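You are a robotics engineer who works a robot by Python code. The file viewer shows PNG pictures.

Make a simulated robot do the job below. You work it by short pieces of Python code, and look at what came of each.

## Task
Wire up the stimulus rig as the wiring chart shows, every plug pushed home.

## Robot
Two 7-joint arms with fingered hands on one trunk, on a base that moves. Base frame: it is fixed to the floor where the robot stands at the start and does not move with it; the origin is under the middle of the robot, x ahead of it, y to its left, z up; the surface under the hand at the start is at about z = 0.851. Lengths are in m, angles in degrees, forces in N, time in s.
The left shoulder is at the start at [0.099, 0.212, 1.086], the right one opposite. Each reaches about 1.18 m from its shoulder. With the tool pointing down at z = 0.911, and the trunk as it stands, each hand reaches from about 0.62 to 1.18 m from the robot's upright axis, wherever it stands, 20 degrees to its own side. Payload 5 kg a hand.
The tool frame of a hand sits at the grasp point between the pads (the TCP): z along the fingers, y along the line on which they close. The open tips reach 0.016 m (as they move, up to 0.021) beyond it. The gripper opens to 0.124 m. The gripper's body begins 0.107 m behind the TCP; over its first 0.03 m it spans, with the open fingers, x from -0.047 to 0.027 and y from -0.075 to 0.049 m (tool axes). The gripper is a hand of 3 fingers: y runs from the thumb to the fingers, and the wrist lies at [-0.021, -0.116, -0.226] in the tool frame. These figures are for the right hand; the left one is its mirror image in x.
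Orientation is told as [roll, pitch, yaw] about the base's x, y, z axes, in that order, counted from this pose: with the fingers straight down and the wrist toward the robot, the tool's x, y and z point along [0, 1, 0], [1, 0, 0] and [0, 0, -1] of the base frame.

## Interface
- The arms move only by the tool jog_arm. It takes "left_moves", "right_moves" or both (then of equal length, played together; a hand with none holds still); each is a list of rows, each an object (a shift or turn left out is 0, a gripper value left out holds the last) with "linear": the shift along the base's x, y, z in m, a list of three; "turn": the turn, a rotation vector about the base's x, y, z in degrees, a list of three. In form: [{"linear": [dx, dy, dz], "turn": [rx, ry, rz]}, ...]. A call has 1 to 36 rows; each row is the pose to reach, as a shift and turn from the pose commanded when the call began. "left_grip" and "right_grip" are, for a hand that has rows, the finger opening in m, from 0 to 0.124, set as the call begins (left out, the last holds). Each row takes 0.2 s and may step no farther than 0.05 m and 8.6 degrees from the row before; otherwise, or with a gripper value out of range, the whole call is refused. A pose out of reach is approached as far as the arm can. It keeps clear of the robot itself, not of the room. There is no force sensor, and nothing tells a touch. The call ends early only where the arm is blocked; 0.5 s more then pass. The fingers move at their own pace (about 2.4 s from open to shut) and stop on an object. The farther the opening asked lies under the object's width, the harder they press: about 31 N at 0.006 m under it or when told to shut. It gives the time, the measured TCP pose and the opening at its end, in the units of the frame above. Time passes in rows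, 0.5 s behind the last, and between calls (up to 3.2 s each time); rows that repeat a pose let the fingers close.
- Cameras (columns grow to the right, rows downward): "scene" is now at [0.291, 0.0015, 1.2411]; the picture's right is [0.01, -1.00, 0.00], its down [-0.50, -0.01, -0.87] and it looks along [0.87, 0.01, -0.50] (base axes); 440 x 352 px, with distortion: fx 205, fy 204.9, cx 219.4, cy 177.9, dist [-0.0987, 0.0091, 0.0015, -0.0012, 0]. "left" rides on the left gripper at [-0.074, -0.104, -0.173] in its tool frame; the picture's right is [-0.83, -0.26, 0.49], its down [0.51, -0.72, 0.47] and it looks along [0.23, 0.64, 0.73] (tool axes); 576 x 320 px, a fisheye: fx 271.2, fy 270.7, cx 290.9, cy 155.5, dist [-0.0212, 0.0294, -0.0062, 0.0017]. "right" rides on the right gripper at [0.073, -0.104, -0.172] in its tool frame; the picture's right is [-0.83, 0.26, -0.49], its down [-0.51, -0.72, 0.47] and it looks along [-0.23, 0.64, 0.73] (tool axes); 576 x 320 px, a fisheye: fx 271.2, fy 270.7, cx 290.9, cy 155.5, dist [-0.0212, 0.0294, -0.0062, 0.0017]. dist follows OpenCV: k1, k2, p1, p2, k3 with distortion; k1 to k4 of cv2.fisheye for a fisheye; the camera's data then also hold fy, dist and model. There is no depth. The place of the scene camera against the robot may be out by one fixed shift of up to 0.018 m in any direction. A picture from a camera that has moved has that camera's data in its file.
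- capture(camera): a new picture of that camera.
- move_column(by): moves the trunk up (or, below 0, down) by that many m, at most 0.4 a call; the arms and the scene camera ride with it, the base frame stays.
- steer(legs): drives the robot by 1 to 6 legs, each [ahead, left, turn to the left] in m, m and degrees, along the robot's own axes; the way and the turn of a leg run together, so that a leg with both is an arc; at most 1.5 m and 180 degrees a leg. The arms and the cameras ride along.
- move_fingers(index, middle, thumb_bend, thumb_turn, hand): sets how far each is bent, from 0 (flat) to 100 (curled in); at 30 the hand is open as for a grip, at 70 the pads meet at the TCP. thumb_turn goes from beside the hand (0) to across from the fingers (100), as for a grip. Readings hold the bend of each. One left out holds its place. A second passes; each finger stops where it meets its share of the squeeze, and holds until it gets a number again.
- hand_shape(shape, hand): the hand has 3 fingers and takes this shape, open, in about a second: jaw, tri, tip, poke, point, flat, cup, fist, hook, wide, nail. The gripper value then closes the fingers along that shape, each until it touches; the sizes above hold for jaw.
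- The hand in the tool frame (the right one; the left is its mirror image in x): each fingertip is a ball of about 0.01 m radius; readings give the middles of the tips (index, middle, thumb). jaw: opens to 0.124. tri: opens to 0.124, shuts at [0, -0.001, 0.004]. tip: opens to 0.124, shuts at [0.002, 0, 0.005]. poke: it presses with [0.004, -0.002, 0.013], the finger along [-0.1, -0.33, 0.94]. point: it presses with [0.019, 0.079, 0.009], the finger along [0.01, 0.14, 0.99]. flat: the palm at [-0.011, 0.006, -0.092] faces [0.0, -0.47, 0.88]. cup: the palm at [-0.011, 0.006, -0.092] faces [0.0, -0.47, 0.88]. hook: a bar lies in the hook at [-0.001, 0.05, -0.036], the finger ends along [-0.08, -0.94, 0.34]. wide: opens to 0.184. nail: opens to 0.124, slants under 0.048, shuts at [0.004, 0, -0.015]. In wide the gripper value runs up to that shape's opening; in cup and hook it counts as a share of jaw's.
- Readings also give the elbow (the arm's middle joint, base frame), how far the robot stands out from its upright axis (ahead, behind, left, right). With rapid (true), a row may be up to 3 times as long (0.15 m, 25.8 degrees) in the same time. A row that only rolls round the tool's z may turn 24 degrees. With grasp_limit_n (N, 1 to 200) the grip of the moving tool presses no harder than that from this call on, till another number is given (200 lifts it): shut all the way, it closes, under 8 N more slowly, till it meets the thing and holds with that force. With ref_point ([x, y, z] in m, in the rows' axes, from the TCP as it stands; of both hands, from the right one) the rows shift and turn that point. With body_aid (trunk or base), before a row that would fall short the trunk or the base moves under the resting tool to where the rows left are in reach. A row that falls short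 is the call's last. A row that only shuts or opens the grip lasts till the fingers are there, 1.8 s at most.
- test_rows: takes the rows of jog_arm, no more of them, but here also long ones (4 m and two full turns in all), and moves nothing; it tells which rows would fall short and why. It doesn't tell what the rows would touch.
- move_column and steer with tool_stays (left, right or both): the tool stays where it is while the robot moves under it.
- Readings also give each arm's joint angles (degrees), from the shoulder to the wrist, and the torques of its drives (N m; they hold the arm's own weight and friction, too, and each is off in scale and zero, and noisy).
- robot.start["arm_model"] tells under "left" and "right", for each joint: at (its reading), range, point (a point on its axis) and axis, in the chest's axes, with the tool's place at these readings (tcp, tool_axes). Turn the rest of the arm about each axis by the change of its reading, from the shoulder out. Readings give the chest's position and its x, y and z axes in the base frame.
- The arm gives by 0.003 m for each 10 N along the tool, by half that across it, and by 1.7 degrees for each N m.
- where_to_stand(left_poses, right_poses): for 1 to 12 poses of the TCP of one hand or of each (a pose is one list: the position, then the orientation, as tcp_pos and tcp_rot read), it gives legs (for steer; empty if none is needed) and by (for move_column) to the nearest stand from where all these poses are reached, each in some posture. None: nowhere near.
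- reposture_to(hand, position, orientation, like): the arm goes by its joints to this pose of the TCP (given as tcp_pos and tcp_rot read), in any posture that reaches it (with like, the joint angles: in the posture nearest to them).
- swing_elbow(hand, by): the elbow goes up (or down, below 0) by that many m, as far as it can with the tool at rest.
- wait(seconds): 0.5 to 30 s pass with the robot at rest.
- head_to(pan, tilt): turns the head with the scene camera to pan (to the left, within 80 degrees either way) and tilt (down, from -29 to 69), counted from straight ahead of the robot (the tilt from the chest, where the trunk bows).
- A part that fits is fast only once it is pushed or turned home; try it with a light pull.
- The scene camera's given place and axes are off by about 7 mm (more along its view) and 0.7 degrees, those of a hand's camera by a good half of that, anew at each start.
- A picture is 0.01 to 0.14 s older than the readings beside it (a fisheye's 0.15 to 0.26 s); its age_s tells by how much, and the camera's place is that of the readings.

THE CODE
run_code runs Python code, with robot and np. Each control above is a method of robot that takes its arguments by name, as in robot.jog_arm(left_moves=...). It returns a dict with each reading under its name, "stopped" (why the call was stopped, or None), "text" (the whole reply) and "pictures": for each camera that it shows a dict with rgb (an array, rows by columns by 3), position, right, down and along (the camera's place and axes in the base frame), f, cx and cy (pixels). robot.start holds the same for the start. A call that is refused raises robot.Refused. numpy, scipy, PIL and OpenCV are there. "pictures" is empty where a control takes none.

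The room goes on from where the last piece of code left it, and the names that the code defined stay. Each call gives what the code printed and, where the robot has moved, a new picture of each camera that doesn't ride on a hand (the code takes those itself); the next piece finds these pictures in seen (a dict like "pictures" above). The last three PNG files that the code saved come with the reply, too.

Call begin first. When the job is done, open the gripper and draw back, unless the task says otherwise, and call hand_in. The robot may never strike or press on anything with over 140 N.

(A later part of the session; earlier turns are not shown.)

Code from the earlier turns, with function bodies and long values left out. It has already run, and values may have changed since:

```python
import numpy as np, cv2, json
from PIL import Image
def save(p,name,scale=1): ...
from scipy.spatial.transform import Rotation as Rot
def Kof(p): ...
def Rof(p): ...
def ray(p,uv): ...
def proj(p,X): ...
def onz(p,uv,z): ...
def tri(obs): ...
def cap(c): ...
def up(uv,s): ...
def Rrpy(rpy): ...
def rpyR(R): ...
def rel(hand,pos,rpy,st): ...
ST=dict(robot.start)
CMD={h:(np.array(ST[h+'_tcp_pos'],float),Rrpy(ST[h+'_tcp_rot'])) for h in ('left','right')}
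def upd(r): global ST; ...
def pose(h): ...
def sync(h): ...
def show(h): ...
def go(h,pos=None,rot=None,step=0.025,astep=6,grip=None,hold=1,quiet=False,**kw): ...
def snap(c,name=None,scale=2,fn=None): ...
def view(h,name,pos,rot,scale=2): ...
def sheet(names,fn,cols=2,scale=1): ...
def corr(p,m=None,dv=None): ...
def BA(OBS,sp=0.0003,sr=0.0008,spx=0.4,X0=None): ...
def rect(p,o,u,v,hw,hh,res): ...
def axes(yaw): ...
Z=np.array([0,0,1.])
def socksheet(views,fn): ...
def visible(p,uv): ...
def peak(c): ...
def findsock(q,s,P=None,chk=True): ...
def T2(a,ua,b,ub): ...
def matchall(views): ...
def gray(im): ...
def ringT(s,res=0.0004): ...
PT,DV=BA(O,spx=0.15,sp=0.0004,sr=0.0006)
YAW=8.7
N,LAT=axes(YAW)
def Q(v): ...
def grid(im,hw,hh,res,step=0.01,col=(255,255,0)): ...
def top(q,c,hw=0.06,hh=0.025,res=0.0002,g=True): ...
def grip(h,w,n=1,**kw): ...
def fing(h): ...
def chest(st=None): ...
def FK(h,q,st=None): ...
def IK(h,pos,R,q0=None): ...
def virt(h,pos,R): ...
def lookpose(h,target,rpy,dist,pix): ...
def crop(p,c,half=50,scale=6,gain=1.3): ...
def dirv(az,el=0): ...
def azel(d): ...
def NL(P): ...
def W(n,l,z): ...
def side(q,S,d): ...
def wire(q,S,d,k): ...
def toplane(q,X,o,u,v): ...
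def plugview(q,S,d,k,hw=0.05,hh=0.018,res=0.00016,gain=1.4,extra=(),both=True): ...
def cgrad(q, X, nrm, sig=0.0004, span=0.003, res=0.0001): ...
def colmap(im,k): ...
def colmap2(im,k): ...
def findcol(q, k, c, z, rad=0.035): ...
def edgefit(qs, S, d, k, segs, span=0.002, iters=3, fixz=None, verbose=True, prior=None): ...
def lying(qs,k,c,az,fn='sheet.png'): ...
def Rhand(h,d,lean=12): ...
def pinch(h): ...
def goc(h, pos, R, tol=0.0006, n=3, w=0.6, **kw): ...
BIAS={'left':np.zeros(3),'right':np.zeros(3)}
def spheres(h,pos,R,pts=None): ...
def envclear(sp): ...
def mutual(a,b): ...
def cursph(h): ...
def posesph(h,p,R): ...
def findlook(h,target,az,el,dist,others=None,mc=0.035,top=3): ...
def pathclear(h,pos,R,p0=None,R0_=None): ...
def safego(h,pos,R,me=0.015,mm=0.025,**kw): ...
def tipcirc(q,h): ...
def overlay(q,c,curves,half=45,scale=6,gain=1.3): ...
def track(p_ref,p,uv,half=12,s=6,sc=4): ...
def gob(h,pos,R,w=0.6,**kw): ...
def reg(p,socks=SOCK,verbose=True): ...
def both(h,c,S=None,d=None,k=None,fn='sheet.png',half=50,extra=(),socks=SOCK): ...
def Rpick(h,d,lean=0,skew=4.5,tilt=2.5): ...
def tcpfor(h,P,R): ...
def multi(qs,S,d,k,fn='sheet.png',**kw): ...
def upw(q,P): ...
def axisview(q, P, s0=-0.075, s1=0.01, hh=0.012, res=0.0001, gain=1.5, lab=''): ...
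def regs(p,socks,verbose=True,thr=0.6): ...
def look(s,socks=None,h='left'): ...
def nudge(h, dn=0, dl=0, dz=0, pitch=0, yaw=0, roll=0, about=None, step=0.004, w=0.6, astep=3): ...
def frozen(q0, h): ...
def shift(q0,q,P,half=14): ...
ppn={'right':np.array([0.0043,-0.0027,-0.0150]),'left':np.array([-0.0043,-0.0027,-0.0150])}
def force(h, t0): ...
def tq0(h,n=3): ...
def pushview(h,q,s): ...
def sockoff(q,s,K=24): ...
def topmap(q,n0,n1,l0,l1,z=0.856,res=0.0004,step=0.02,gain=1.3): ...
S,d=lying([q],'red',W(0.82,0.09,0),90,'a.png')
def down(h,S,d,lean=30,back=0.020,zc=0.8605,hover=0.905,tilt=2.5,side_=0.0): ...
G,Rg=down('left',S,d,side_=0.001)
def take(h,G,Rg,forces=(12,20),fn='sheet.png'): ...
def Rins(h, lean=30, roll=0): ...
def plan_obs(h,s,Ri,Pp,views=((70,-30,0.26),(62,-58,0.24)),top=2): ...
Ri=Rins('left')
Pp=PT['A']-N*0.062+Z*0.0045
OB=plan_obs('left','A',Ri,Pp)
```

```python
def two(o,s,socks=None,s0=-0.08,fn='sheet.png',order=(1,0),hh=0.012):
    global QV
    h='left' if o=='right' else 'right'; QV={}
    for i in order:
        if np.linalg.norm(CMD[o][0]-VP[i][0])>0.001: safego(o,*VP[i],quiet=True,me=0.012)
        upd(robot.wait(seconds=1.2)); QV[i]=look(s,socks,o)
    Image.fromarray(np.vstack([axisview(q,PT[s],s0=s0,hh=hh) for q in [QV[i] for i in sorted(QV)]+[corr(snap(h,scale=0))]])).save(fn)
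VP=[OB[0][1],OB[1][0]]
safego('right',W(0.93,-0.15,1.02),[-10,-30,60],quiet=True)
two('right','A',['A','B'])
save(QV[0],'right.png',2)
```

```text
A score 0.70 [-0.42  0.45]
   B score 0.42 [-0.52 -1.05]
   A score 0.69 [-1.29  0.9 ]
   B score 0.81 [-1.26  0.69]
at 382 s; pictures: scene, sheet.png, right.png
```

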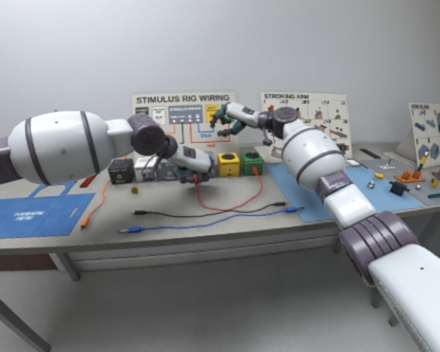

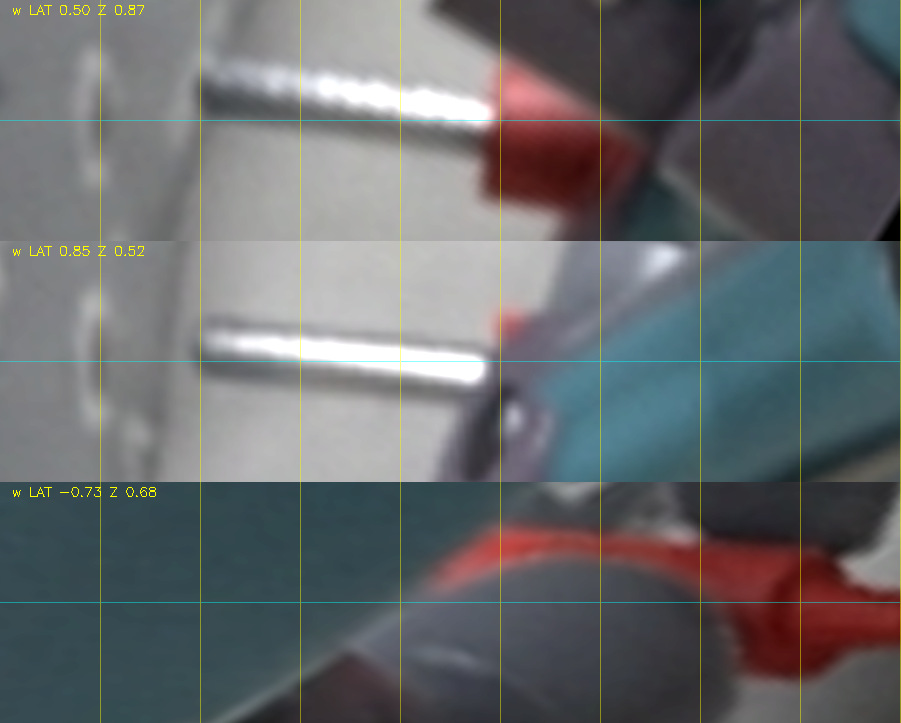

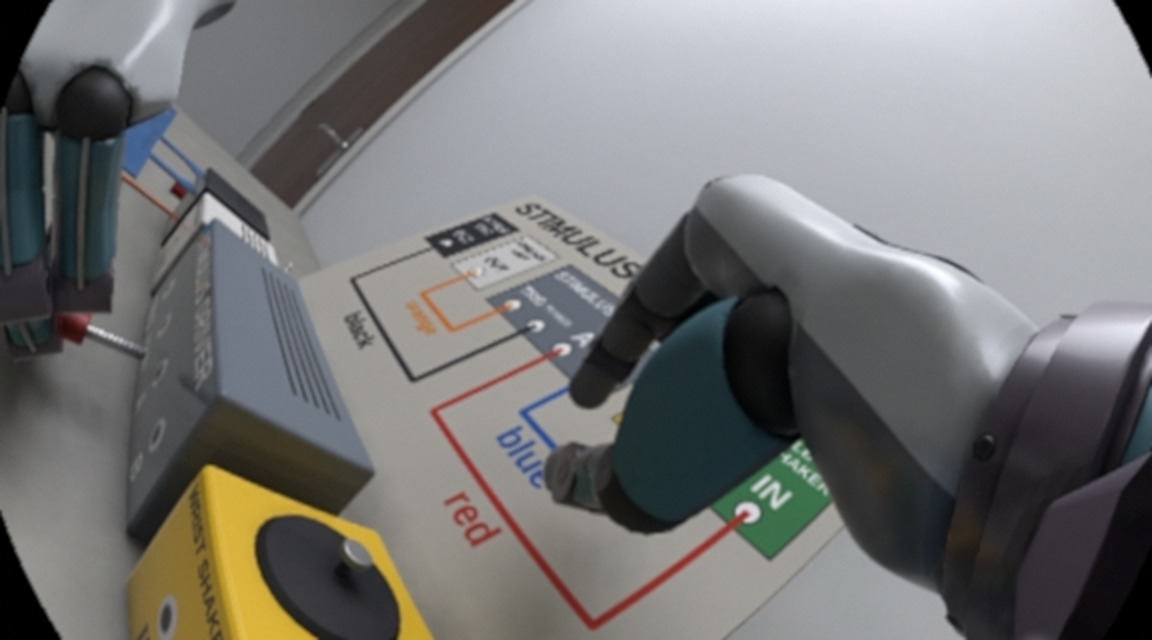

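```python
def solve_line(s,pts,stip,wts=None):
    # pts: list of (view q, x px, y px within the row) of the plug's centre line in axisview (0.1 mm px)
    A=[];y=[]
    for i,(q,x,yy) in enumerate(pts):
        w=upw(q,PT[s]); ss=(100-x)/10-stip; k=1 if wts is None else wts[i]
        A.append(k*np.array([w@LAT,w@Z,ss*(w@LAT),ss*(w@Z)])); y.append(k*(120-yy)/10)
    A=np.array(A);y=np.array(y); r=np.diag([1e-3,1e-3,1,1]); x=np.linalg.lstsq(np.vstack([A,r]),np.r_[y,0,0,0,0],rcond=None)[0]
    print('tip l %.2f z %.2f mm, yaw %.1f pitch %.1f'%(x[0],x[1],np.degrees(x[2]),np.degrees(x[3])),'res',np.round(A@x-y,2)); return x[0],x[1],np.degrees(x[2]),np.degrees(x[3])
l,z,ya,pi=solve_line('A',[(QV[0],220,88),(QV[0],480,125),(QV[1],220,346-241),(QV[1],470,370-241)],-10)
nudge('left',5,-l,-z,pitch=-pi,yaw=-ya,about=PT['A']+W(-10,l,z)/1000)
two('right','A',['A','B'],order=(1,0))
```

```text
tip l -0.70 z 4.42 mm, yaw 1.2 pitch 8.7 res [-0.01  0.01  0.   -0.  ]
left NL [ 0.8778 -0.0449  0.8761] err NL mm [0.4 0.1 0.3] tq [39.89, 1.08, 18.44, -1.72, 0.44, 1.21, 0.1] w 0.0052
   A score 0.74 [-0.19 -0.19]
   B score 0.35 [-0.16 -0.57]
   A score 0.42 [-0.41 -0.91]
   B score 0.81 [-1.85 -1.43]
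at 389 s; pictures: scene, sheet.png
```

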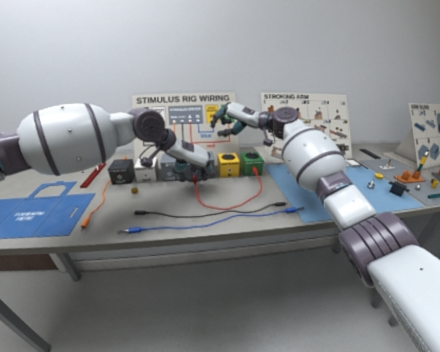

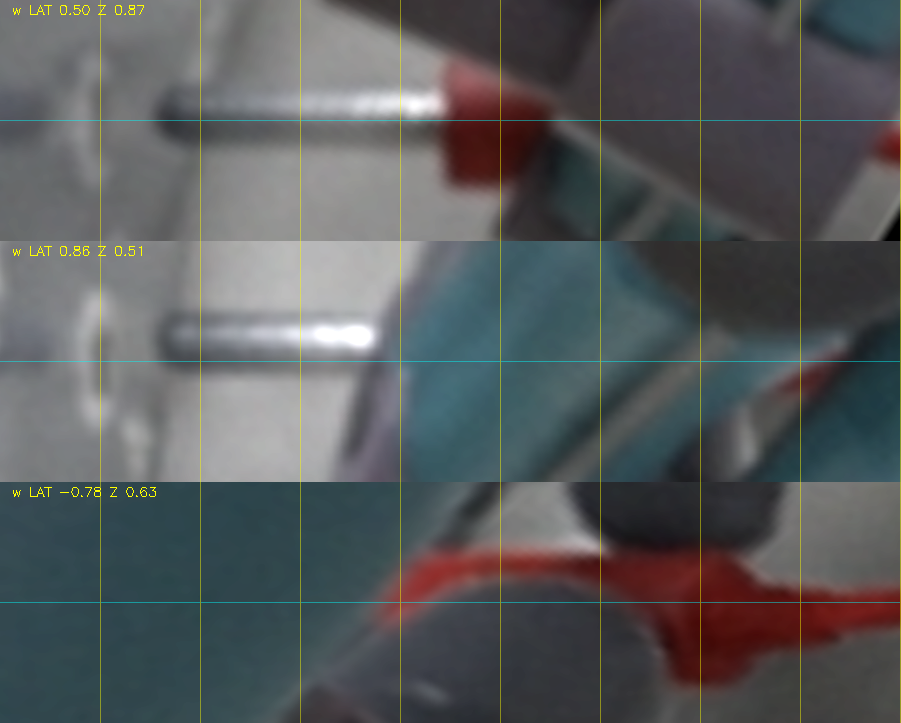

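```python
nudge('left',2,-2.0,0.3)
two('right','A',['A','B'],order=(0,1))
```

```text
left NL [ 0.8798 -0.0464  0.8766] err NL mm [0.4 0.6 0.5] tq [39.76, 1.55, 18.35, -1.59, 0.47, 1.23, 0.11] w 0.0042
   A score 0.39 None
   B score 0.80 [-1.88 -1.45]
   A score 0.64 [0.24 1.19]
   B score 0.36 [0.39 0.31]
at 395 s; pictures: scene, sheet.png
```

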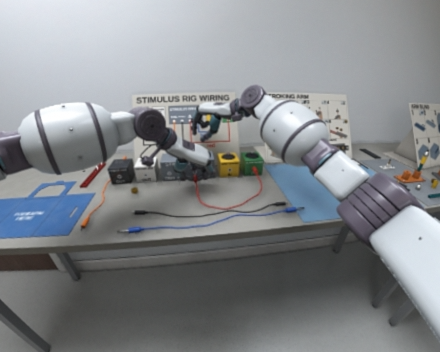

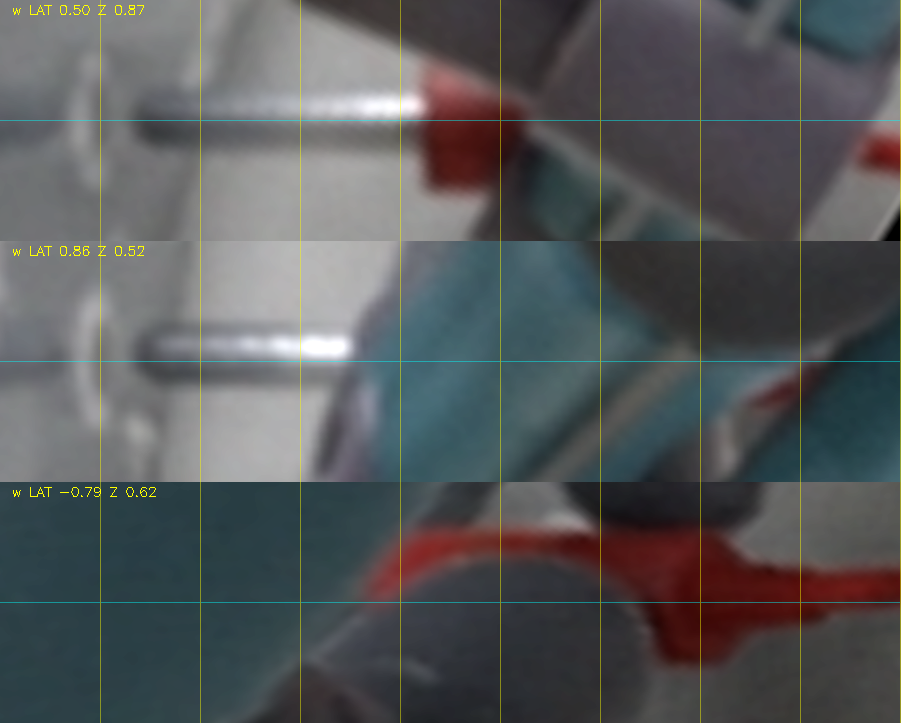

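```python
safego('right',*VP[0],quiet=True); upd(robot.wait(seconds=1))
qA=look('A',['B'],'right'); T0=tq0('left')
def push(h,s,steps,Fmax,q0,dl=0,dz=0,fn='sheet.png'):
    o='right' if h=='left' else 'left'; ims=[]
    for i,dn in enumerate(steps):
        nudge(h,dn,dl*(i==0),dz*(i==0),step=0.0015); F=force(h,T0); print('   F',F)
        ims.append(pushview(h,frozen(q0,o),s))
        if np.linalg.norm(F)>Fmax: break
    Image.fromarray(np.vstack(ims[-6:])).save(fn)
push('left','A',(5,5,6,6),9,qA,dl=-0.6,dz=0.3)
```

```text
B score 0.78 [ 0.03 -0.05]
left NL [ 0.8852 -0.0489  0.8752] err NL mm [ 0.8 -1.2 -1.2] tq [40.13, 1.51, 18.25, -1.58, 0.47, 1.24, 0.09] w 0.0042
   F [-0.2  0.2  0.4]
left NL [ 0.8895 -0.0479  0.8753] err NL mm [ 0.1 -0.3 -1.1] tq [40.36, 0.7, 18.25, -1.04, 0.63, 1.3, 0.16] w 0.0052
   F [-0.7 -0.6  0.5]
left NL [ 0.8946 -0.0491  0.8768] err NL mm [-0.9 -1.4  0.4] tq [41.21, 0.42, 19.28, -2.9, 0.17, 1.88, -0.11] w 0.0033
   F [ 3.  -1.3  0.8]
left NL [ 0.9005 -0.048   0.877 ] err NL mm [-0.9 -0.3  0.6] tq [42.05, 1.39, 19.0, -3.05, -0.05, 2.1, -0.1] w 0.0033
   F [ 4.2 -1.3  1. ]
at 406 s; pictures: scene, sheet.png
```

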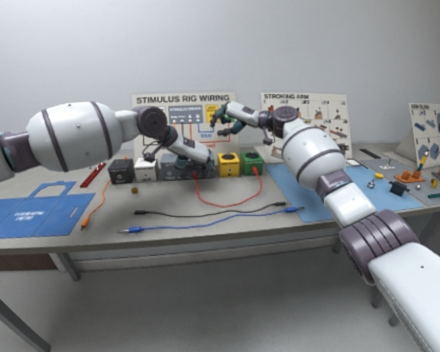

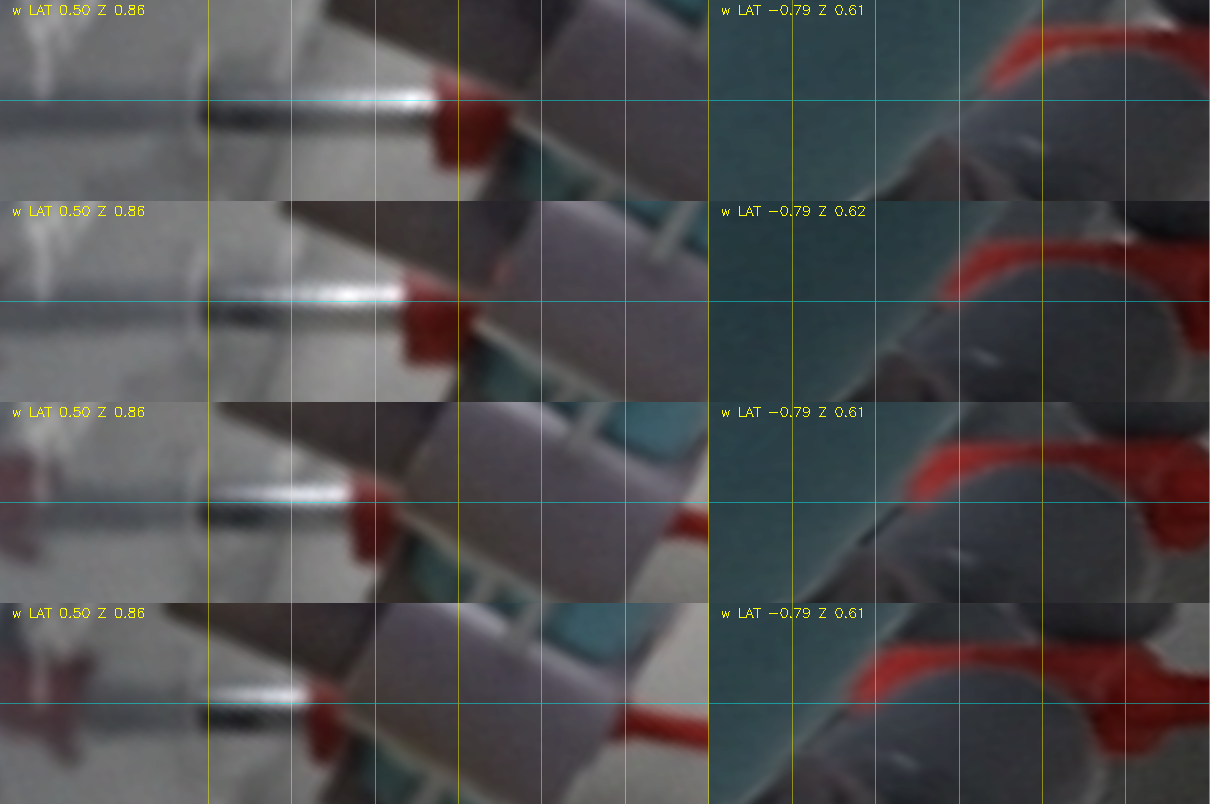

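```python
push('left','A',(4,),9,qA,fn='a.png')
def release(h,w=0.022):
    grip(h,w,4)
    for i in range(4):
        upd(robot.wait(seconds=0.8))
        if ST[h+'_grip_width']>w-0.002: break
    fing(h)
def regrasp(h,s,gap,lean=33,roll=0,back=0.0215,up=0.0015,w=0.022):
    global T0,Ri
    release(h,w)
    Ri=Rins(h,lean,roll); Pp=PT[s]-N*(gap+back)+Rot.from_rotvec(np.radians(roll)*N).apply(Z)*up
    gob(h,tcpfor(h,Pp,Ri),Ri,step=0.003,astep=3)
    T0=tq0(h)
    grip(h,0.0,3,grasp_limit_n=30); upd(robot.wait(seconds=1)); fing(h); print(force(h,T0))
nudge('left',-1.5)
regrasp('left','A',0.009)
push('left','A',(0.1,4,4,3,3),18,qA)
```

```text
left NL [ 0.9015 -0.047   0.8766] err NL mm [-4.   0.6  0.2] tq [43.39, 1.97, 19.94, -5.05, -0.77, 3.04, -0.32] w 0.0033
   F [ 9.5 -2.5  1.4]
left NL [ 0.9014 -0.0467  0.8762] err NL mm [-2.5  1.  -0.2] tq [41.81, 1.79, 18.79, -4.0, -0.38, 2.19, -0.12] w 0.0033
left nail w 0.0221 bend [72.0, 93.0, 50.0, 100.0] tips [[-0.0053, 0.0207, -0.0141], [0.0125, -0.0037, -0.0571], [-0.0029, -0.0216, -0.0162]]
left NL [ 0.9059 -0.0455  0.8721] err mm [0.2 1.1 0.5] deg [-0.1  0.1  0.2] tq [38.91, 0.83, 18.34, -1.62, 0.19, 1.33, 0.07]
left nail w 0.0061 bend [75.0, 100.0, 50.0, 100.0] tips [[-0.0066, 0.0098, -0.014], [0.013, -0.0033, -0.0703], [-0.0017, -0.0165, -0.0167]]
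[-0.3 -0.6  0.2]
left NL [ 0.9057 -0.0466  0.8719] err NL mm [ 0.  -0.1  0.3] tq [39.42, 0.78, 18.75, -0.93, 0.23, 1.53, 0.1] w 0.0061
   F [-0.1 -0.7  0.4]
left NL [ 0.9068 -0.0468  0.8719] err NL mm [-2.9 -0.3  0.3] tq [41.79, 2.12, 20.41, -4.7, -0.99, 2.64, -0.26] w 0.0062
   F [ 8.9 -2.5  1.1]
left NL [ 0.9082 -0.047   0.8714] err NL mm [-5.4 -0.5 -0.2] tq [41.63, 2.36, 20.06, -6.69, -1.24, 2.59, -0.34] w 0.0065
   F [11.3 -2.3 -0. ]
left NL [ 0.9104 -0.0477  0.8716] err NL mm [-6.3 -1.1  0. ] tq [42.57, 2.69, 20.77, -7.97, -1.77, 3.3, -0.45] w 0.0074
   F [15.6 -4.   0.2]
left NL [ 0.9166 -0.047   0.8723] err NL mm [-3.  -0.5  0.7] tq [42.63, 1.96, 20.07, -5.47, -1.15, 2.56, -0.21] w 0.007
   F [ 9.6 -1.9  0.9]
at 425 s; pictures: scene, a.png, sheet.png
```

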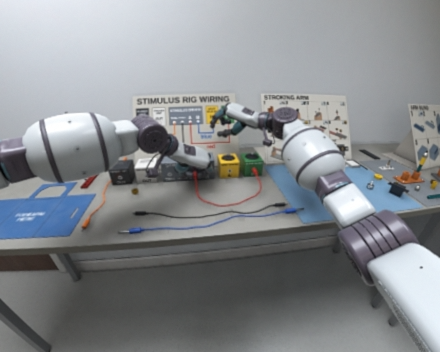

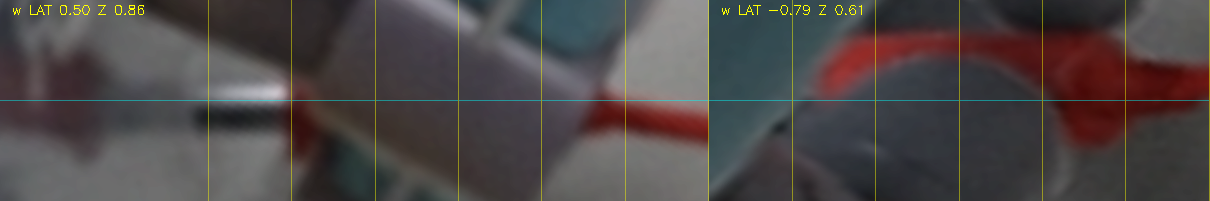

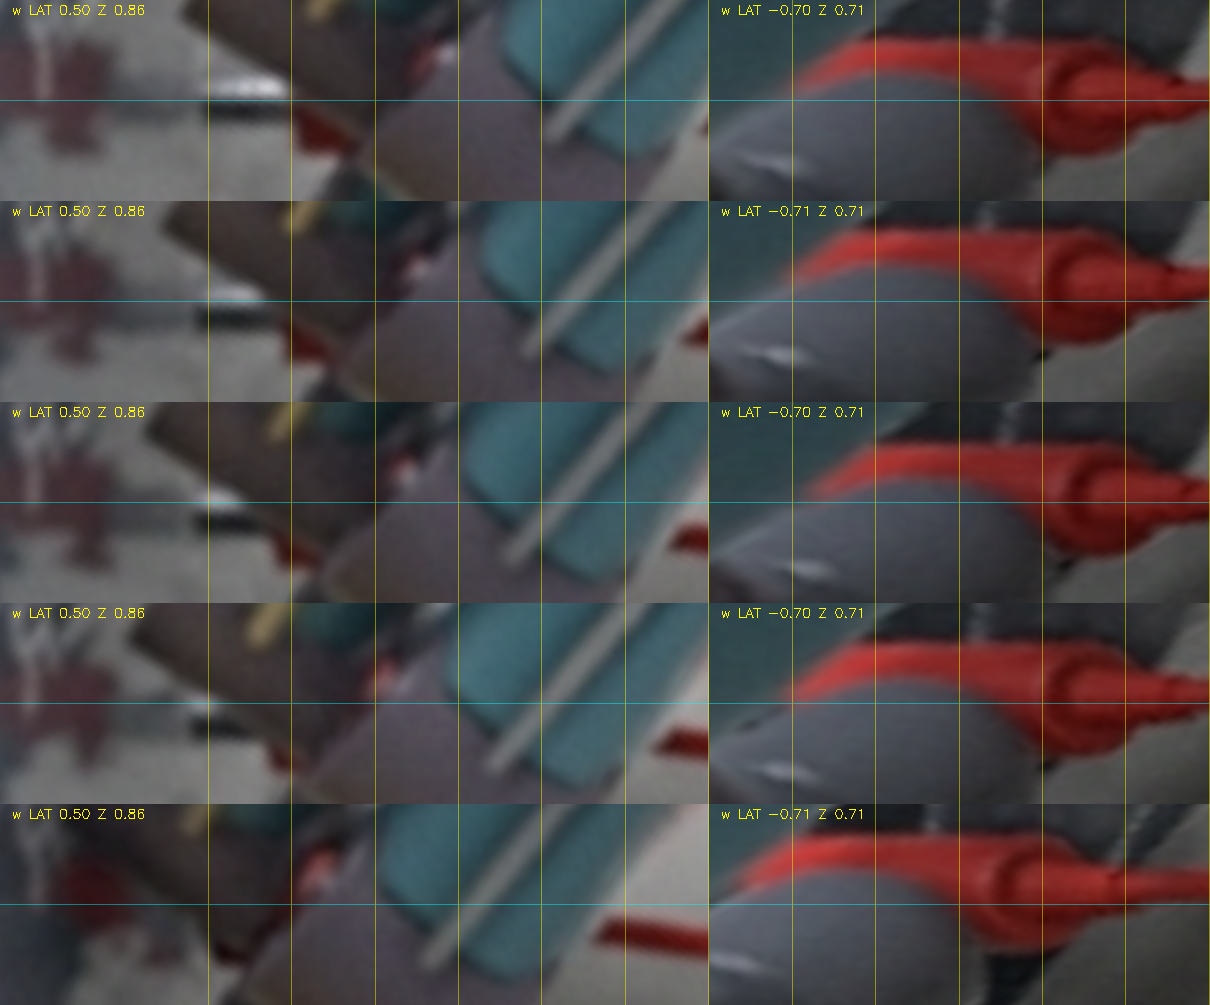

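```python
def finish(h,s,socks,q0,Fmax=20,maxn=5,w=0.022,upv=(-15,0,35)):
    o='right' if h=='left' else 'left'
    for i in range(maxn):
        nudge(h,2,step=0.0015); F=force(h,T0); print('   F',F)
        if F[0]>Fmax: break
    pend=pose(h)[0]
    for i in range(6):   # ease off into a light pull
        nudge(h,-max(1.2,min(5,(F[0]+3)*0.3)),step=0.002); F=force(h,T0); print('   F',F)
        if F[0]<-1.5: break
    print('moved back mm',np.round(NL(pose(h)[0]-pend)*1000,1))
    for i in range(5):
        nudge(h,3 if i==0 else 2,step=0.002); F=force(h,T0); print('   F',F)
        if F[0]>10: break
    nudge(h,-F[0]*0.3,step=0.002)
    release(h,w)
    nudge(h,-3,0,4,step=0.002)
    nudge(h,*upv,step=0.006)
    q=look(s,socks,o)
    Image.fromarray(np.vstack([axisview(x,PT[s],s0=-0.08,hh=0.015) for x in (q,corr(snap(h,scale=0)))])).save('sheet.png')
finish('left','A',['B'],qA)
```

```text
left NL [ 0.917  -0.047   0.8722] err NL mm [-4.6 -0.4  0.6] tq [41.79, 2.51, 19.75, -5.57, -1.09, 2.53, -0.24] w 0.007
   F [ 9.7 -1.9  0.4]
left NL [ 0.9213 -0.0483  0.8717] err NL mm [-2.4 -1.8  0.1] tq [43.2, 1.76, 21.13, -7.45, -1.32, 3.09, -0.27] w 0.0069
   F [12.4 -3.1  1.4]
left NL [ 0.9216 -0.0484  0.8716] err NL mm [-4.1 -1.8  0. ] tq [43.37, 3.64, 20.77, -9.31, -1.86, 3.05, -0.32] w 0.0069
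   F [15.3 -1.9  1. ]
left NL [ 0.9202 -0.0471  0.8728] err NL mm [-7.5 -0.6  1.2] tq [43.92, 4.42, 21.24, -10.39, -2.09, 3.4, -0.3] w 0.0069
   F [17.2 -2.4  1.4]
left NL [ 0.9205 -0.0471  0.8729] err NL mm [-9.2 -0.5  1.3] tq [45.79, 6.49, 22.15, -13.24, -2.9, 3.85, -0.48] w 0.007
   F [22.1 -1.6  2.5]
left NL [ 0.9201 -0.047   0.8729] err NL mm [-4.6 -0.5  1.3] tq [43.05, 2.11, 20.62, -6.93, -1.08, 2.74, -0.06] w 0.0066
   F [10.  -2.   1.6]
left NL [ 0.9197 -0.0473  0.8729] err NL mm [-1.  -0.7  1.3] tq [39.14, -0.19, 18.1, -2.73, 0.06, 1.6, 0.14] w 0.0061
   F [ 2.4 -1.7 -1.4]
left NL [ 0.9195 -0.047   0.8727] err NL mm [ 0.3 -0.5  1.1] tq [38.11, -0.35, 17.02, -1.35, 0.43, 1.1, 0.18] w 0.0057
   F [-0.5 -0.9 -2.2]
left NL [ 0.9181 -0.0458  0.8728] err NL mm [0.2 0.7 1.2] tq [37.18, -0.28, 16.61, 0.03, 0.75, 0.75, 0.26] w 0.0056
   F [-3.3 -0.2 -2.3]
moved back mm [-2.3  1.3 -0.1]
left NL [ 0.9184 -0.0459  0.8727] err NL mm [-2.5  0.7  1.1] tq [38.65, 0.99, 17.74, -2.74, -0.14, 1.62, 0.05] w 0.0057
   F [ 3.4 -1.5 -1.8]
left NL [ 0.9197 -0.0467  0.8723] err NL mm [-3.2 -0.1  0.7] tq [41.46, 1.48, 19.66, -5.1, -0.85, 2.58, -0.1] w 0.0058
   F [ 8.7 -2.8  0.2]
left NL [ 0.9201 -0.0469  0.8724] err NL mm [-4.8 -0.4  0.8] tq [43.03, 1.56, 20.82, -7.2, -1.43, 3.4, -0.22] w 0.0059
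   F [13.8 -4.6  0.8]
left NL [ 0.9197 -0.0468  0.8725] err NL mm [-1.1 -0.2  0.9] tq [40.11, 0.56, 18.73, -3.62, -0.25, 1.88, 0.06] w 0.0058
left nail w 0.023 bend [72.0, 92.0, 50.0, 100.0] tips [[-0.0047, 0.0225, -0.0153], [0.0129, -0.0031, -0.056], [-0.0031, -0.0225, -0.0163]]
left NL [ 0.9174 -0.0479  0.8752] err NL mm [-0.4 -1.4 -0.4] tq [39.45, 0.37, 18.25, -2.09, 0.16, 1.3, 0.14] w 0.023
left NL [ 0.9035 -0.0457  0.9097] err NL mm [ 0.7  0.8 -0.9] tq [38.53, -0.19, 18.43, -2.35, 0.14, 1.36, 0.12] w 0.023
   B score 0.79 [-0.68  0.35]
at 449 s; pictures: scene, sheet.png
```

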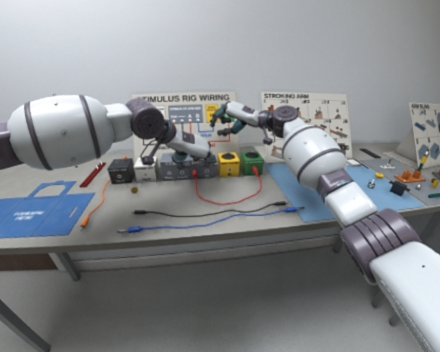

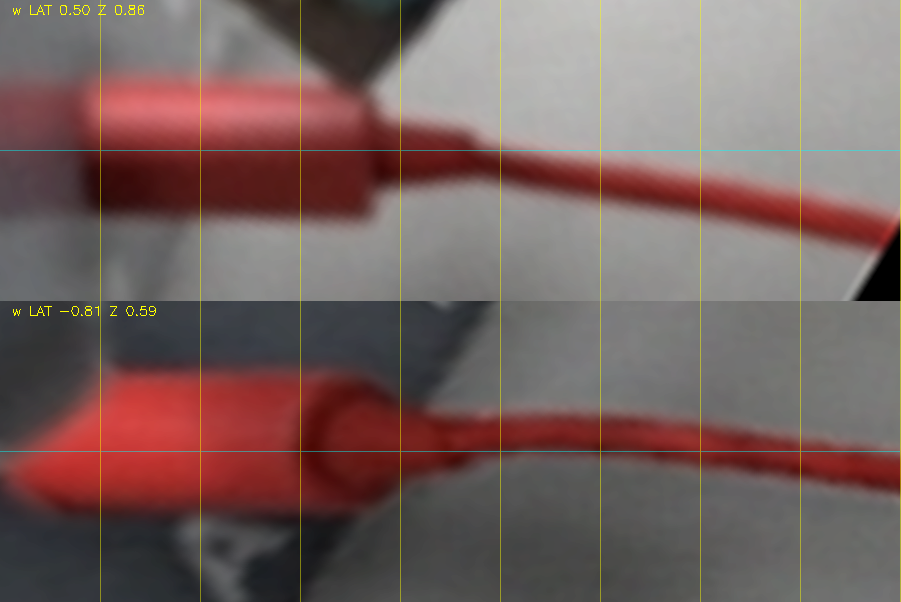

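```python
safego('right',W(0.93,-0.15,1.02),[-10,-30,60],quiet=True)
go('left',W(0.84,0.0,0.96),Rins('left',25),quiet=True)
go('left',W(0.80,0.12,0.95),[0,0,0],quiet=True)
safego('right',W(0.78,-0.33,0.95),[0,0,10],quiet=True)
upd(robot.wait(seconds=1))
qR=reg(snap('right',scale=0),['B','YEL']); qL=reg(snap('left',scale=0),['WHT','TRIG','POWER','B'])
Image.fromarray(topmap(qR,0.63,0.94,-0.40,0.05)).save('sheet.png')
Image.fromarray(topmap(qL,0.63,0.94,-0.25,0.2)).save('a.png')
```

```text
right reg ['B', 'YEL'] [-1.7  0.9 -0. ] [0.03 0.02 0.08] res [-0.1  -0.08  0.02  0.07]
left reg ['TRIG', 'POWER', 'B'] [ 0.4  0.2 -0.4] [0.04 0.01 0.01] res [ 0.02 -0.06  0.   -0.   -0.04  0.08]
at 460 s; pictures: scene, sheet.png, a.png
```

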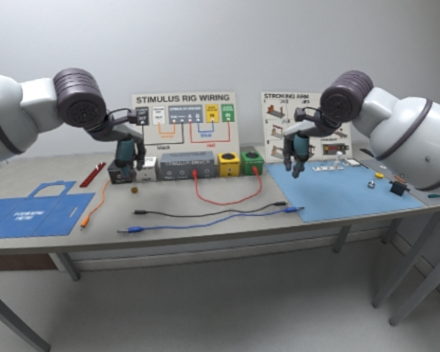

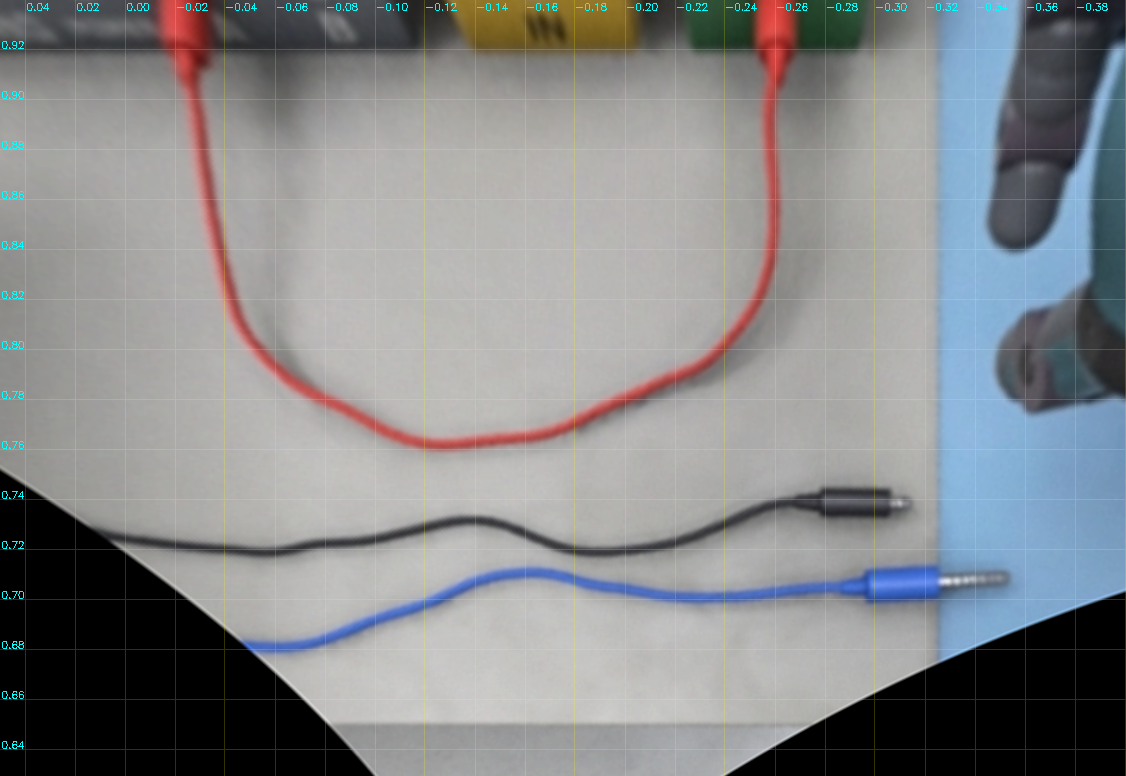

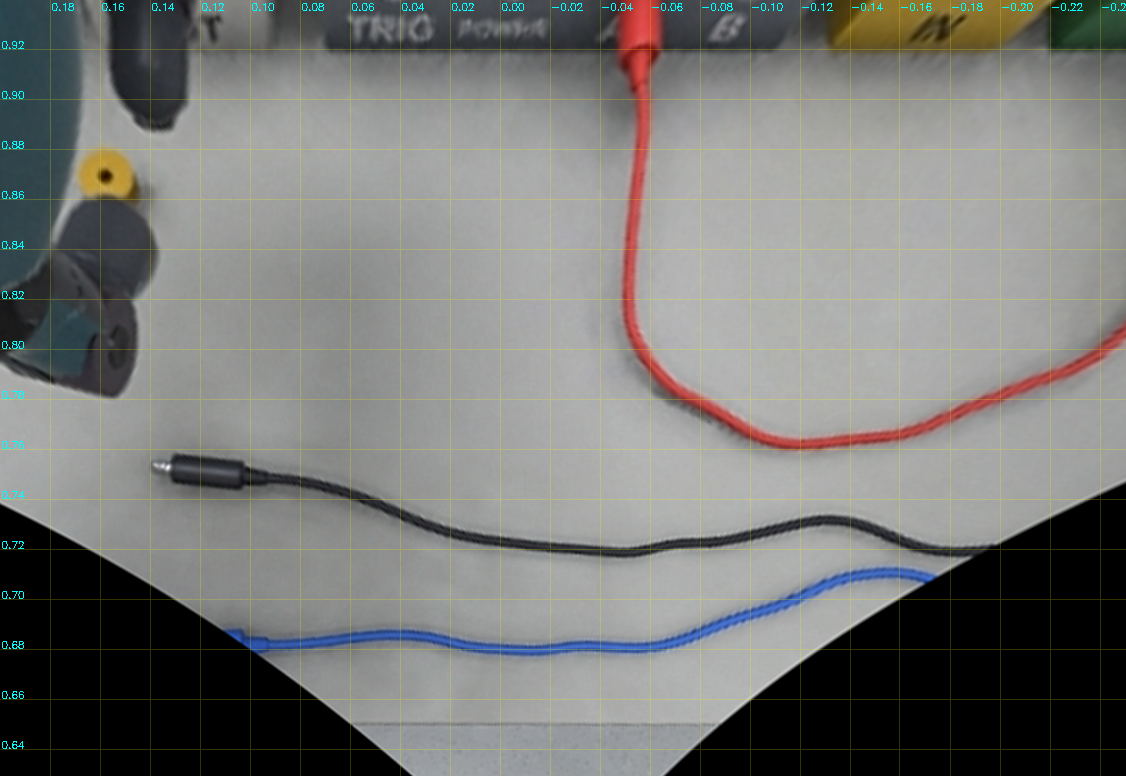

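```python
S,d=lying([qR],'black',W(0.739,-0.292,0),-80,'a.png')
def slide(h,S,d,dn,dl,yaw=0,back=0.016,w=0.02,clear=0.0175):
    if ST[h+'_shape']!='tip': upd(robot.hand_shape(shape='tip',hand=h))
    release(h,w)
    Rg=Rpick(h,d,0,skew=3,tilt=3); G=S-back*d
    tg=G-Rg[:,1]*clear-Rg@np.array([0,-0.0105-w/2,0.004])
    for z in (0.90,0.872,0.8675):
        tg[2]=z; gob(h,tg,Rg,step=0.02 if z>0.89 else 0.006)
    grip(h,0.008,3,grasp_limit_n=4); upd(robot.wait(seconds=1)); fing(h)
    nudge(h,dn,dl,0.5,yaw=yaw,step=0.005); fing(h)
    release(h,0.026)
    nudge(h,0,0,35,step=0.008)
slide('right',S,d,45,-6,yaw=5)
upd(robot.hand_shape(shape='nail',hand='right')); release('right',0.022)
go('right',W(0.79,-0.35,0.925),[0,0,10],quiet=True); upd(robot.wait(seconds=1))
qR=reg(snap('right',scale=0),['B','YEL'])
Image.fromarray(topmap(qR,0.63,0.94,-0.40,0.05)).save('sheet.png')
S,d=lying([qR],'black',W(0.784,-0.298,0),-75,'a.png')
```

```text
S [ 0.7767 -0.1904  0.8557] NL [ 0.739  -0.3057  0.8557] az,el [-82.  -0.] [(-0.0065, np.float64(0.0)), (-0.014, np.float64(0.0)), (-0.0215, np.float64(0.0)), ('end', 0, np.float64(-0.2)), ('end', -0.028, np.float64(-0.2))]
right tip w 0.0221 bend [63.0, 93.0, 63.0, 100.0] tips [[0.0029, 0.0188, 0.0048], [-0.0131, -0.0041, -0.0563], [-0.0002, -0.0203, 0.0034]]
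right NL [ 0.7411 -0.291   0.8999] err mm [-0.7 -1.3 -0.1] deg [ 0.1  0.1 -0.2] tq [39.06, 4.22, 15.08, 5.15, -1.3, 1.04, 0.09]
right NL [ 0.7433 -0.291   0.8714] err mm [ 1.5 -0.9 -0.6] deg [-0.   0.1 -0.3] tq [37.91, 6.67, 14.48, 4.7, -1.0, 0.93, 0.17]
right NL [ 0.7423 -0.2909  0.868 ] err mm [ 0.5 -1.   0.5] deg [ 0.  -0.  -0.1] tq [36.87, 5.03, 15.27, 4.29, -1.07, 1.09, 0.02]
right tip w 0.0082 bend [66.0, 93.0, 67.0, 100.0] tips [[0.0031, 0.0144, 0.0052], [-0.0131, -0.0045, -0.056], [0.0005, -0.0151, 0.004]]
right NL [ 0.7875 -0.2969  0.8683] err NL mm [ 0.6 -1.   0.3] tq [42.34, 5.03, 15.57, 5.89, -0.94, 1.3, -0.04] w 0.0077
right tip w 0.0077 bend [66.0, 93.0, 68.0, 100.0] tips [[0.0031, 0.0144, 0.0052], [-0.0131, -0.0045, -0.056], [0.0005, -0.0151, 0.004]]
right tip w 0.0244 bend [60.0, 93.0, 62.0, 100.0] tips [[0.0025, 0.0237, 0.005], [-0.0131, -0.0045, -0.056], [0.0001, -0.0239, 0.0041]]
right NL [ 0.7874 -0.296   0.9022] err NL mm [ 0.4 -0.1 -0.8] tq [41.9, 3.95, 14.63, 5.77, -0.95, 1.17, 0.28] w 0.0244
right nail w 0.0235 bend [72.0, 93.0, 50.0, 100.0] tips [[0.0049, 0.0214, -0.0133], [-0.0128, -0.0034, -0.0566], [0.0036, -0.0224, -0.0179]]
right reg ['B', 'YEL'] [-0.7  0.5  0.2] [0.02 0.   0.05] res [-0.07 -0.04  0.02  0.03]
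S [ 0.8245 -0.1803  0.8557] NL [ 0.7878 -0.303   0.8557] az,el [-61.8  -0. ] [(-0.0065, np.float64(0.0)), (-0.014, np.float64(0.1)), (-0.0215, np.float64(0.0)), ('end', 0, np.float64(-0.5)), ('end', -0.028, np.float64(-0.5))]
at 483 s; pictures: scene, sheet.png, a.png
```

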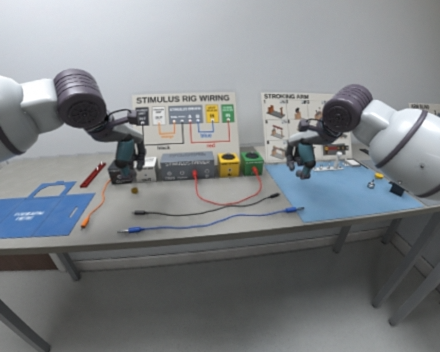

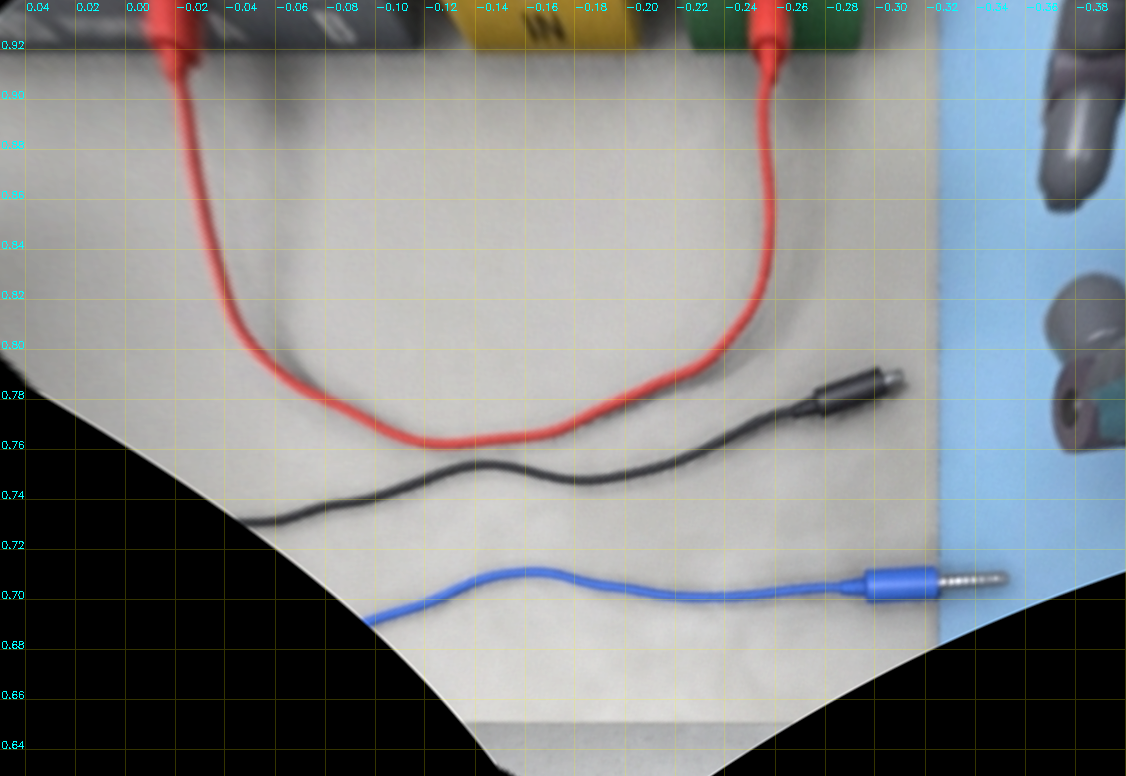

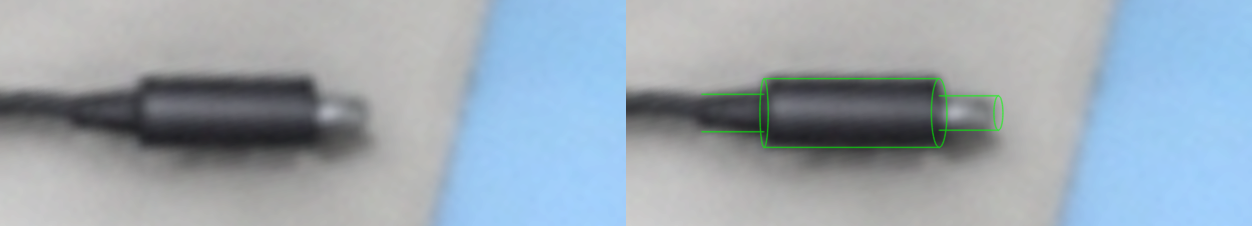

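```python
upd(robot.wait(seconds=0.5)); show('left'); show('right'); fing('left'); fing('right')
release('left',0.018)
def probe(h,P,R):
    go(h,tcpfor(h,np.r_[P[:2],0.868],R)+BIAS[h],R,quiet=True,step=0.012); t0=tq0(h,2); out=[]
    for z in np.arange(0.864,0.853,-0.0015):
        go(h,tcpfor(h,np.r_[P[:2],z],R)+BIAS[h],R,quiet=True,step=0.004); upd(robot.wait(seconds=0.5))
        p,Rm=pose(h); F=force(h,t0); out.append((round(z,4),round((p+Rm@ppn[h])[2],4),F[2]))
        if (p+Rm@ppn[h])[2]-z>0.0025 or F[2]<-6: break
    go(h,tcpfor(h,np.r_[P[:2],0.872],R)+BIAS[h],R,quiet=True)
    return [tuple(map(float,o)) for o in out]
P=W(0.815,0.05,0)
go('left',tcpfor('left',np.r_[P[:2],0.91],Rpick('left',dirv(70),30)),Rpick('left',dirv(70),30),quiet=True)
for lean,tilt in ((30,-2),(30,2.5),(30,6),(30,10),(20,2.5),(20,6),(0,2.5)):
    print(lean,tilt,probe('left',P,Rpick('left',dirv(70),lean,tilt=tilt)))
go('left',W(0.80,0.12,0.95),[0,0,0],quiet=True)
```

```text
left pos [0.7729, 0.2401, 0.9496] rot [0.0, 0.1, -0.1] w 0.023 q [137.5, 58.5, -92.9, 113.0, 67.4, -73.0, 58.3] t 483.7
right pos [0.8365, -0.2282, 0.9228] rot [-0.1, 0.2, 9.8] w 0.0235 q [108.4, 49.6, -58.2, 102.5, 59.9, -80.3, 36.4] t 483.7
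left nail w 0.023 bend [72.0, 93.0, 50.0, 100.0] tips [[-0.0047, 0.0225, -0.0153], [0.0131, -0.0032, -0.0569], [-0.0031, -0.0225, -0.0163]]
right nail w 0.0235 bend [72.0, 93.0, 50.0, 100.0] tips [[0.0049, 0.0214, -0.0133], [-0.0128, -0.0034, -0.0566], [0.0036, -0.0224, -0.0179]]
left nail w 0.0164 bend [73.0, 93.0, 50.0, 100.0] tips [[-0.0053, 0.0193, -0.0145], [0.0135, -0.0052, -0.0567], [-0.0033, -0.0207, -0.0171]]
30 -2 [(0.864, 0.864, 0.2), (0.8625, 0.8638, 0.0), (0.861, 0.8628, -2.1), (0.8595, 0.8612, -4.5), (0.858, 0.8615, -8.3)]
30 2.5 [(0.864, 0.864, 0.1), (0.8625, 0.8628, 0.2), (0.861, 0.862, 0.1), (0.8595, 0.8605, -2.6), (0.858, 0.8612, -4.8)]
30 6 [(0.864, 0.8641, -0.0), (0.8625, 0.8641, 0.2), (0.861, 0.8605, 0.2), (0.8595, 0.8613, -2.1), (0.858, 0.8609, -5.7)]
30 10 [(0.864, 0.8641, 0.1), (0.8625, 0.8639, -0.7), (0.861, 0.8619, -2.5), (0.8595, 0.862, -6.1)]
20 2.5 [(0.864, 0.8637, 0.4), (0.8625, 0.8608, 0.4), (0.861, 0.8608, -1.8), (0.8595, 0.8612, -3.3), (0.858, 0.8611, -4.6)]
20 6 [(0.864, 0.8651, 0.5), (0.8625, 0.8623, 0.2), (0.861, 0.8605, 0.1), (0.8595, 0.8609, -2.6), (0.858, 0.8613, -5.6)]
0 2.5 [(0.864, 0.8632, 0.2), (0.8625, 0.8614, 0.2), (0.861, 0.8601, 0.4), (0.8595, 0.8596, -1.5), (0.858, 0.8596, -5.4), (0.8565, 0.8601, -7.1)]
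at 549 s; pictures: scene
```

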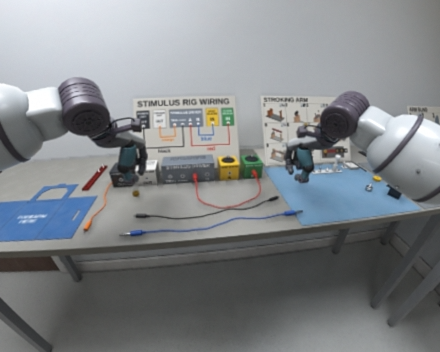

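```python
print(ST['chest position'],ST['robot x, y, heading'])
release('right',0.021)
G,Rg=down('right',S,d,lean=33,back=0.020,zc=0.860,tilt=4,side_=0.001)
qs=both('right',G+[0,0,0.008],S,d,'black',socks=['TRIG','POWER','B','YEL'])
```

```text
[0.0787, -0.0002, 1.1113] [-0.0003, 0.0024, -0.0]
right nail w 0.0213 bend [72.0, 93.0, 50.0, 100.0] tips [[0.0053, 0.0212, -0.0148], [-0.0133, -0.0038, -0.0558], [0.0035, -0.0218, -0.016]]
ik 0.0001 [107.  44. -74. 112.  30. -83.  29.]
right NL [ 0.7868 -0.295   0.8949] err mm [-1.7 -1.2 -0.1] deg [ 0.2 -0.2 -0.1] tq [41.58, 2.7, 16.02, 5.46, -1.5, 0.75, 0.27]
right NL [ 0.789  -0.2927  0.8634] err mm [0.1 1.4 1.4] deg [ 0.2 -0.2 -0.1] tq [40.42, 3.16, 16.4, 5.47, -1.48, 0.87, 0.06]
right NL [ 0.7886 -0.291   0.8524] err mm [-0.6  3.  -1.6] deg [ 0.2 -0.2 -0.1] tq [41.12, 3.68, 16.13, 6.23, -1.56, 0.9, 0.04]
right NL [ 0.7889 -0.2925  0.8522] err mm [0.  1.6 0.2] deg [ 0.2 -0.2 -0.2] tq [39.44, 2.7, 16.41, 5.5, -1.38, 0.81, 0.16]
right NL [ 0.7877 -0.2926  0.8515] err mm [-1.2  1.3  1.5] deg [ 0.3 -0.   0. ] tq [36.98, 3.73, 14.06, 5.07, -0.89, 0.72, 0.1]
right nail w 0.0217 bend [72.0, 93.0, 50.0, 100.0] tips [[0.0053, 0.0212, -0.0148], [-0.0133, -0.0038, -0.0558], [0.003, -0.0208, -0.0172]]
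left reg ['TRIG', 'POWER', 'B', 'YEL'] [ 0.6  0.1 -0.4] [0.02 0.   0.04] res [ 0.04 -0.06  0.02  0.03 -0.04  0.01 -0.04  0.02]
right reg ['YEL'] [-0.2  0.6 -0.6] [-0.02  0.01  0.02] res [-0.03 -0.01]
at 559 s; pictures: scene, sheet.png, full.png
```

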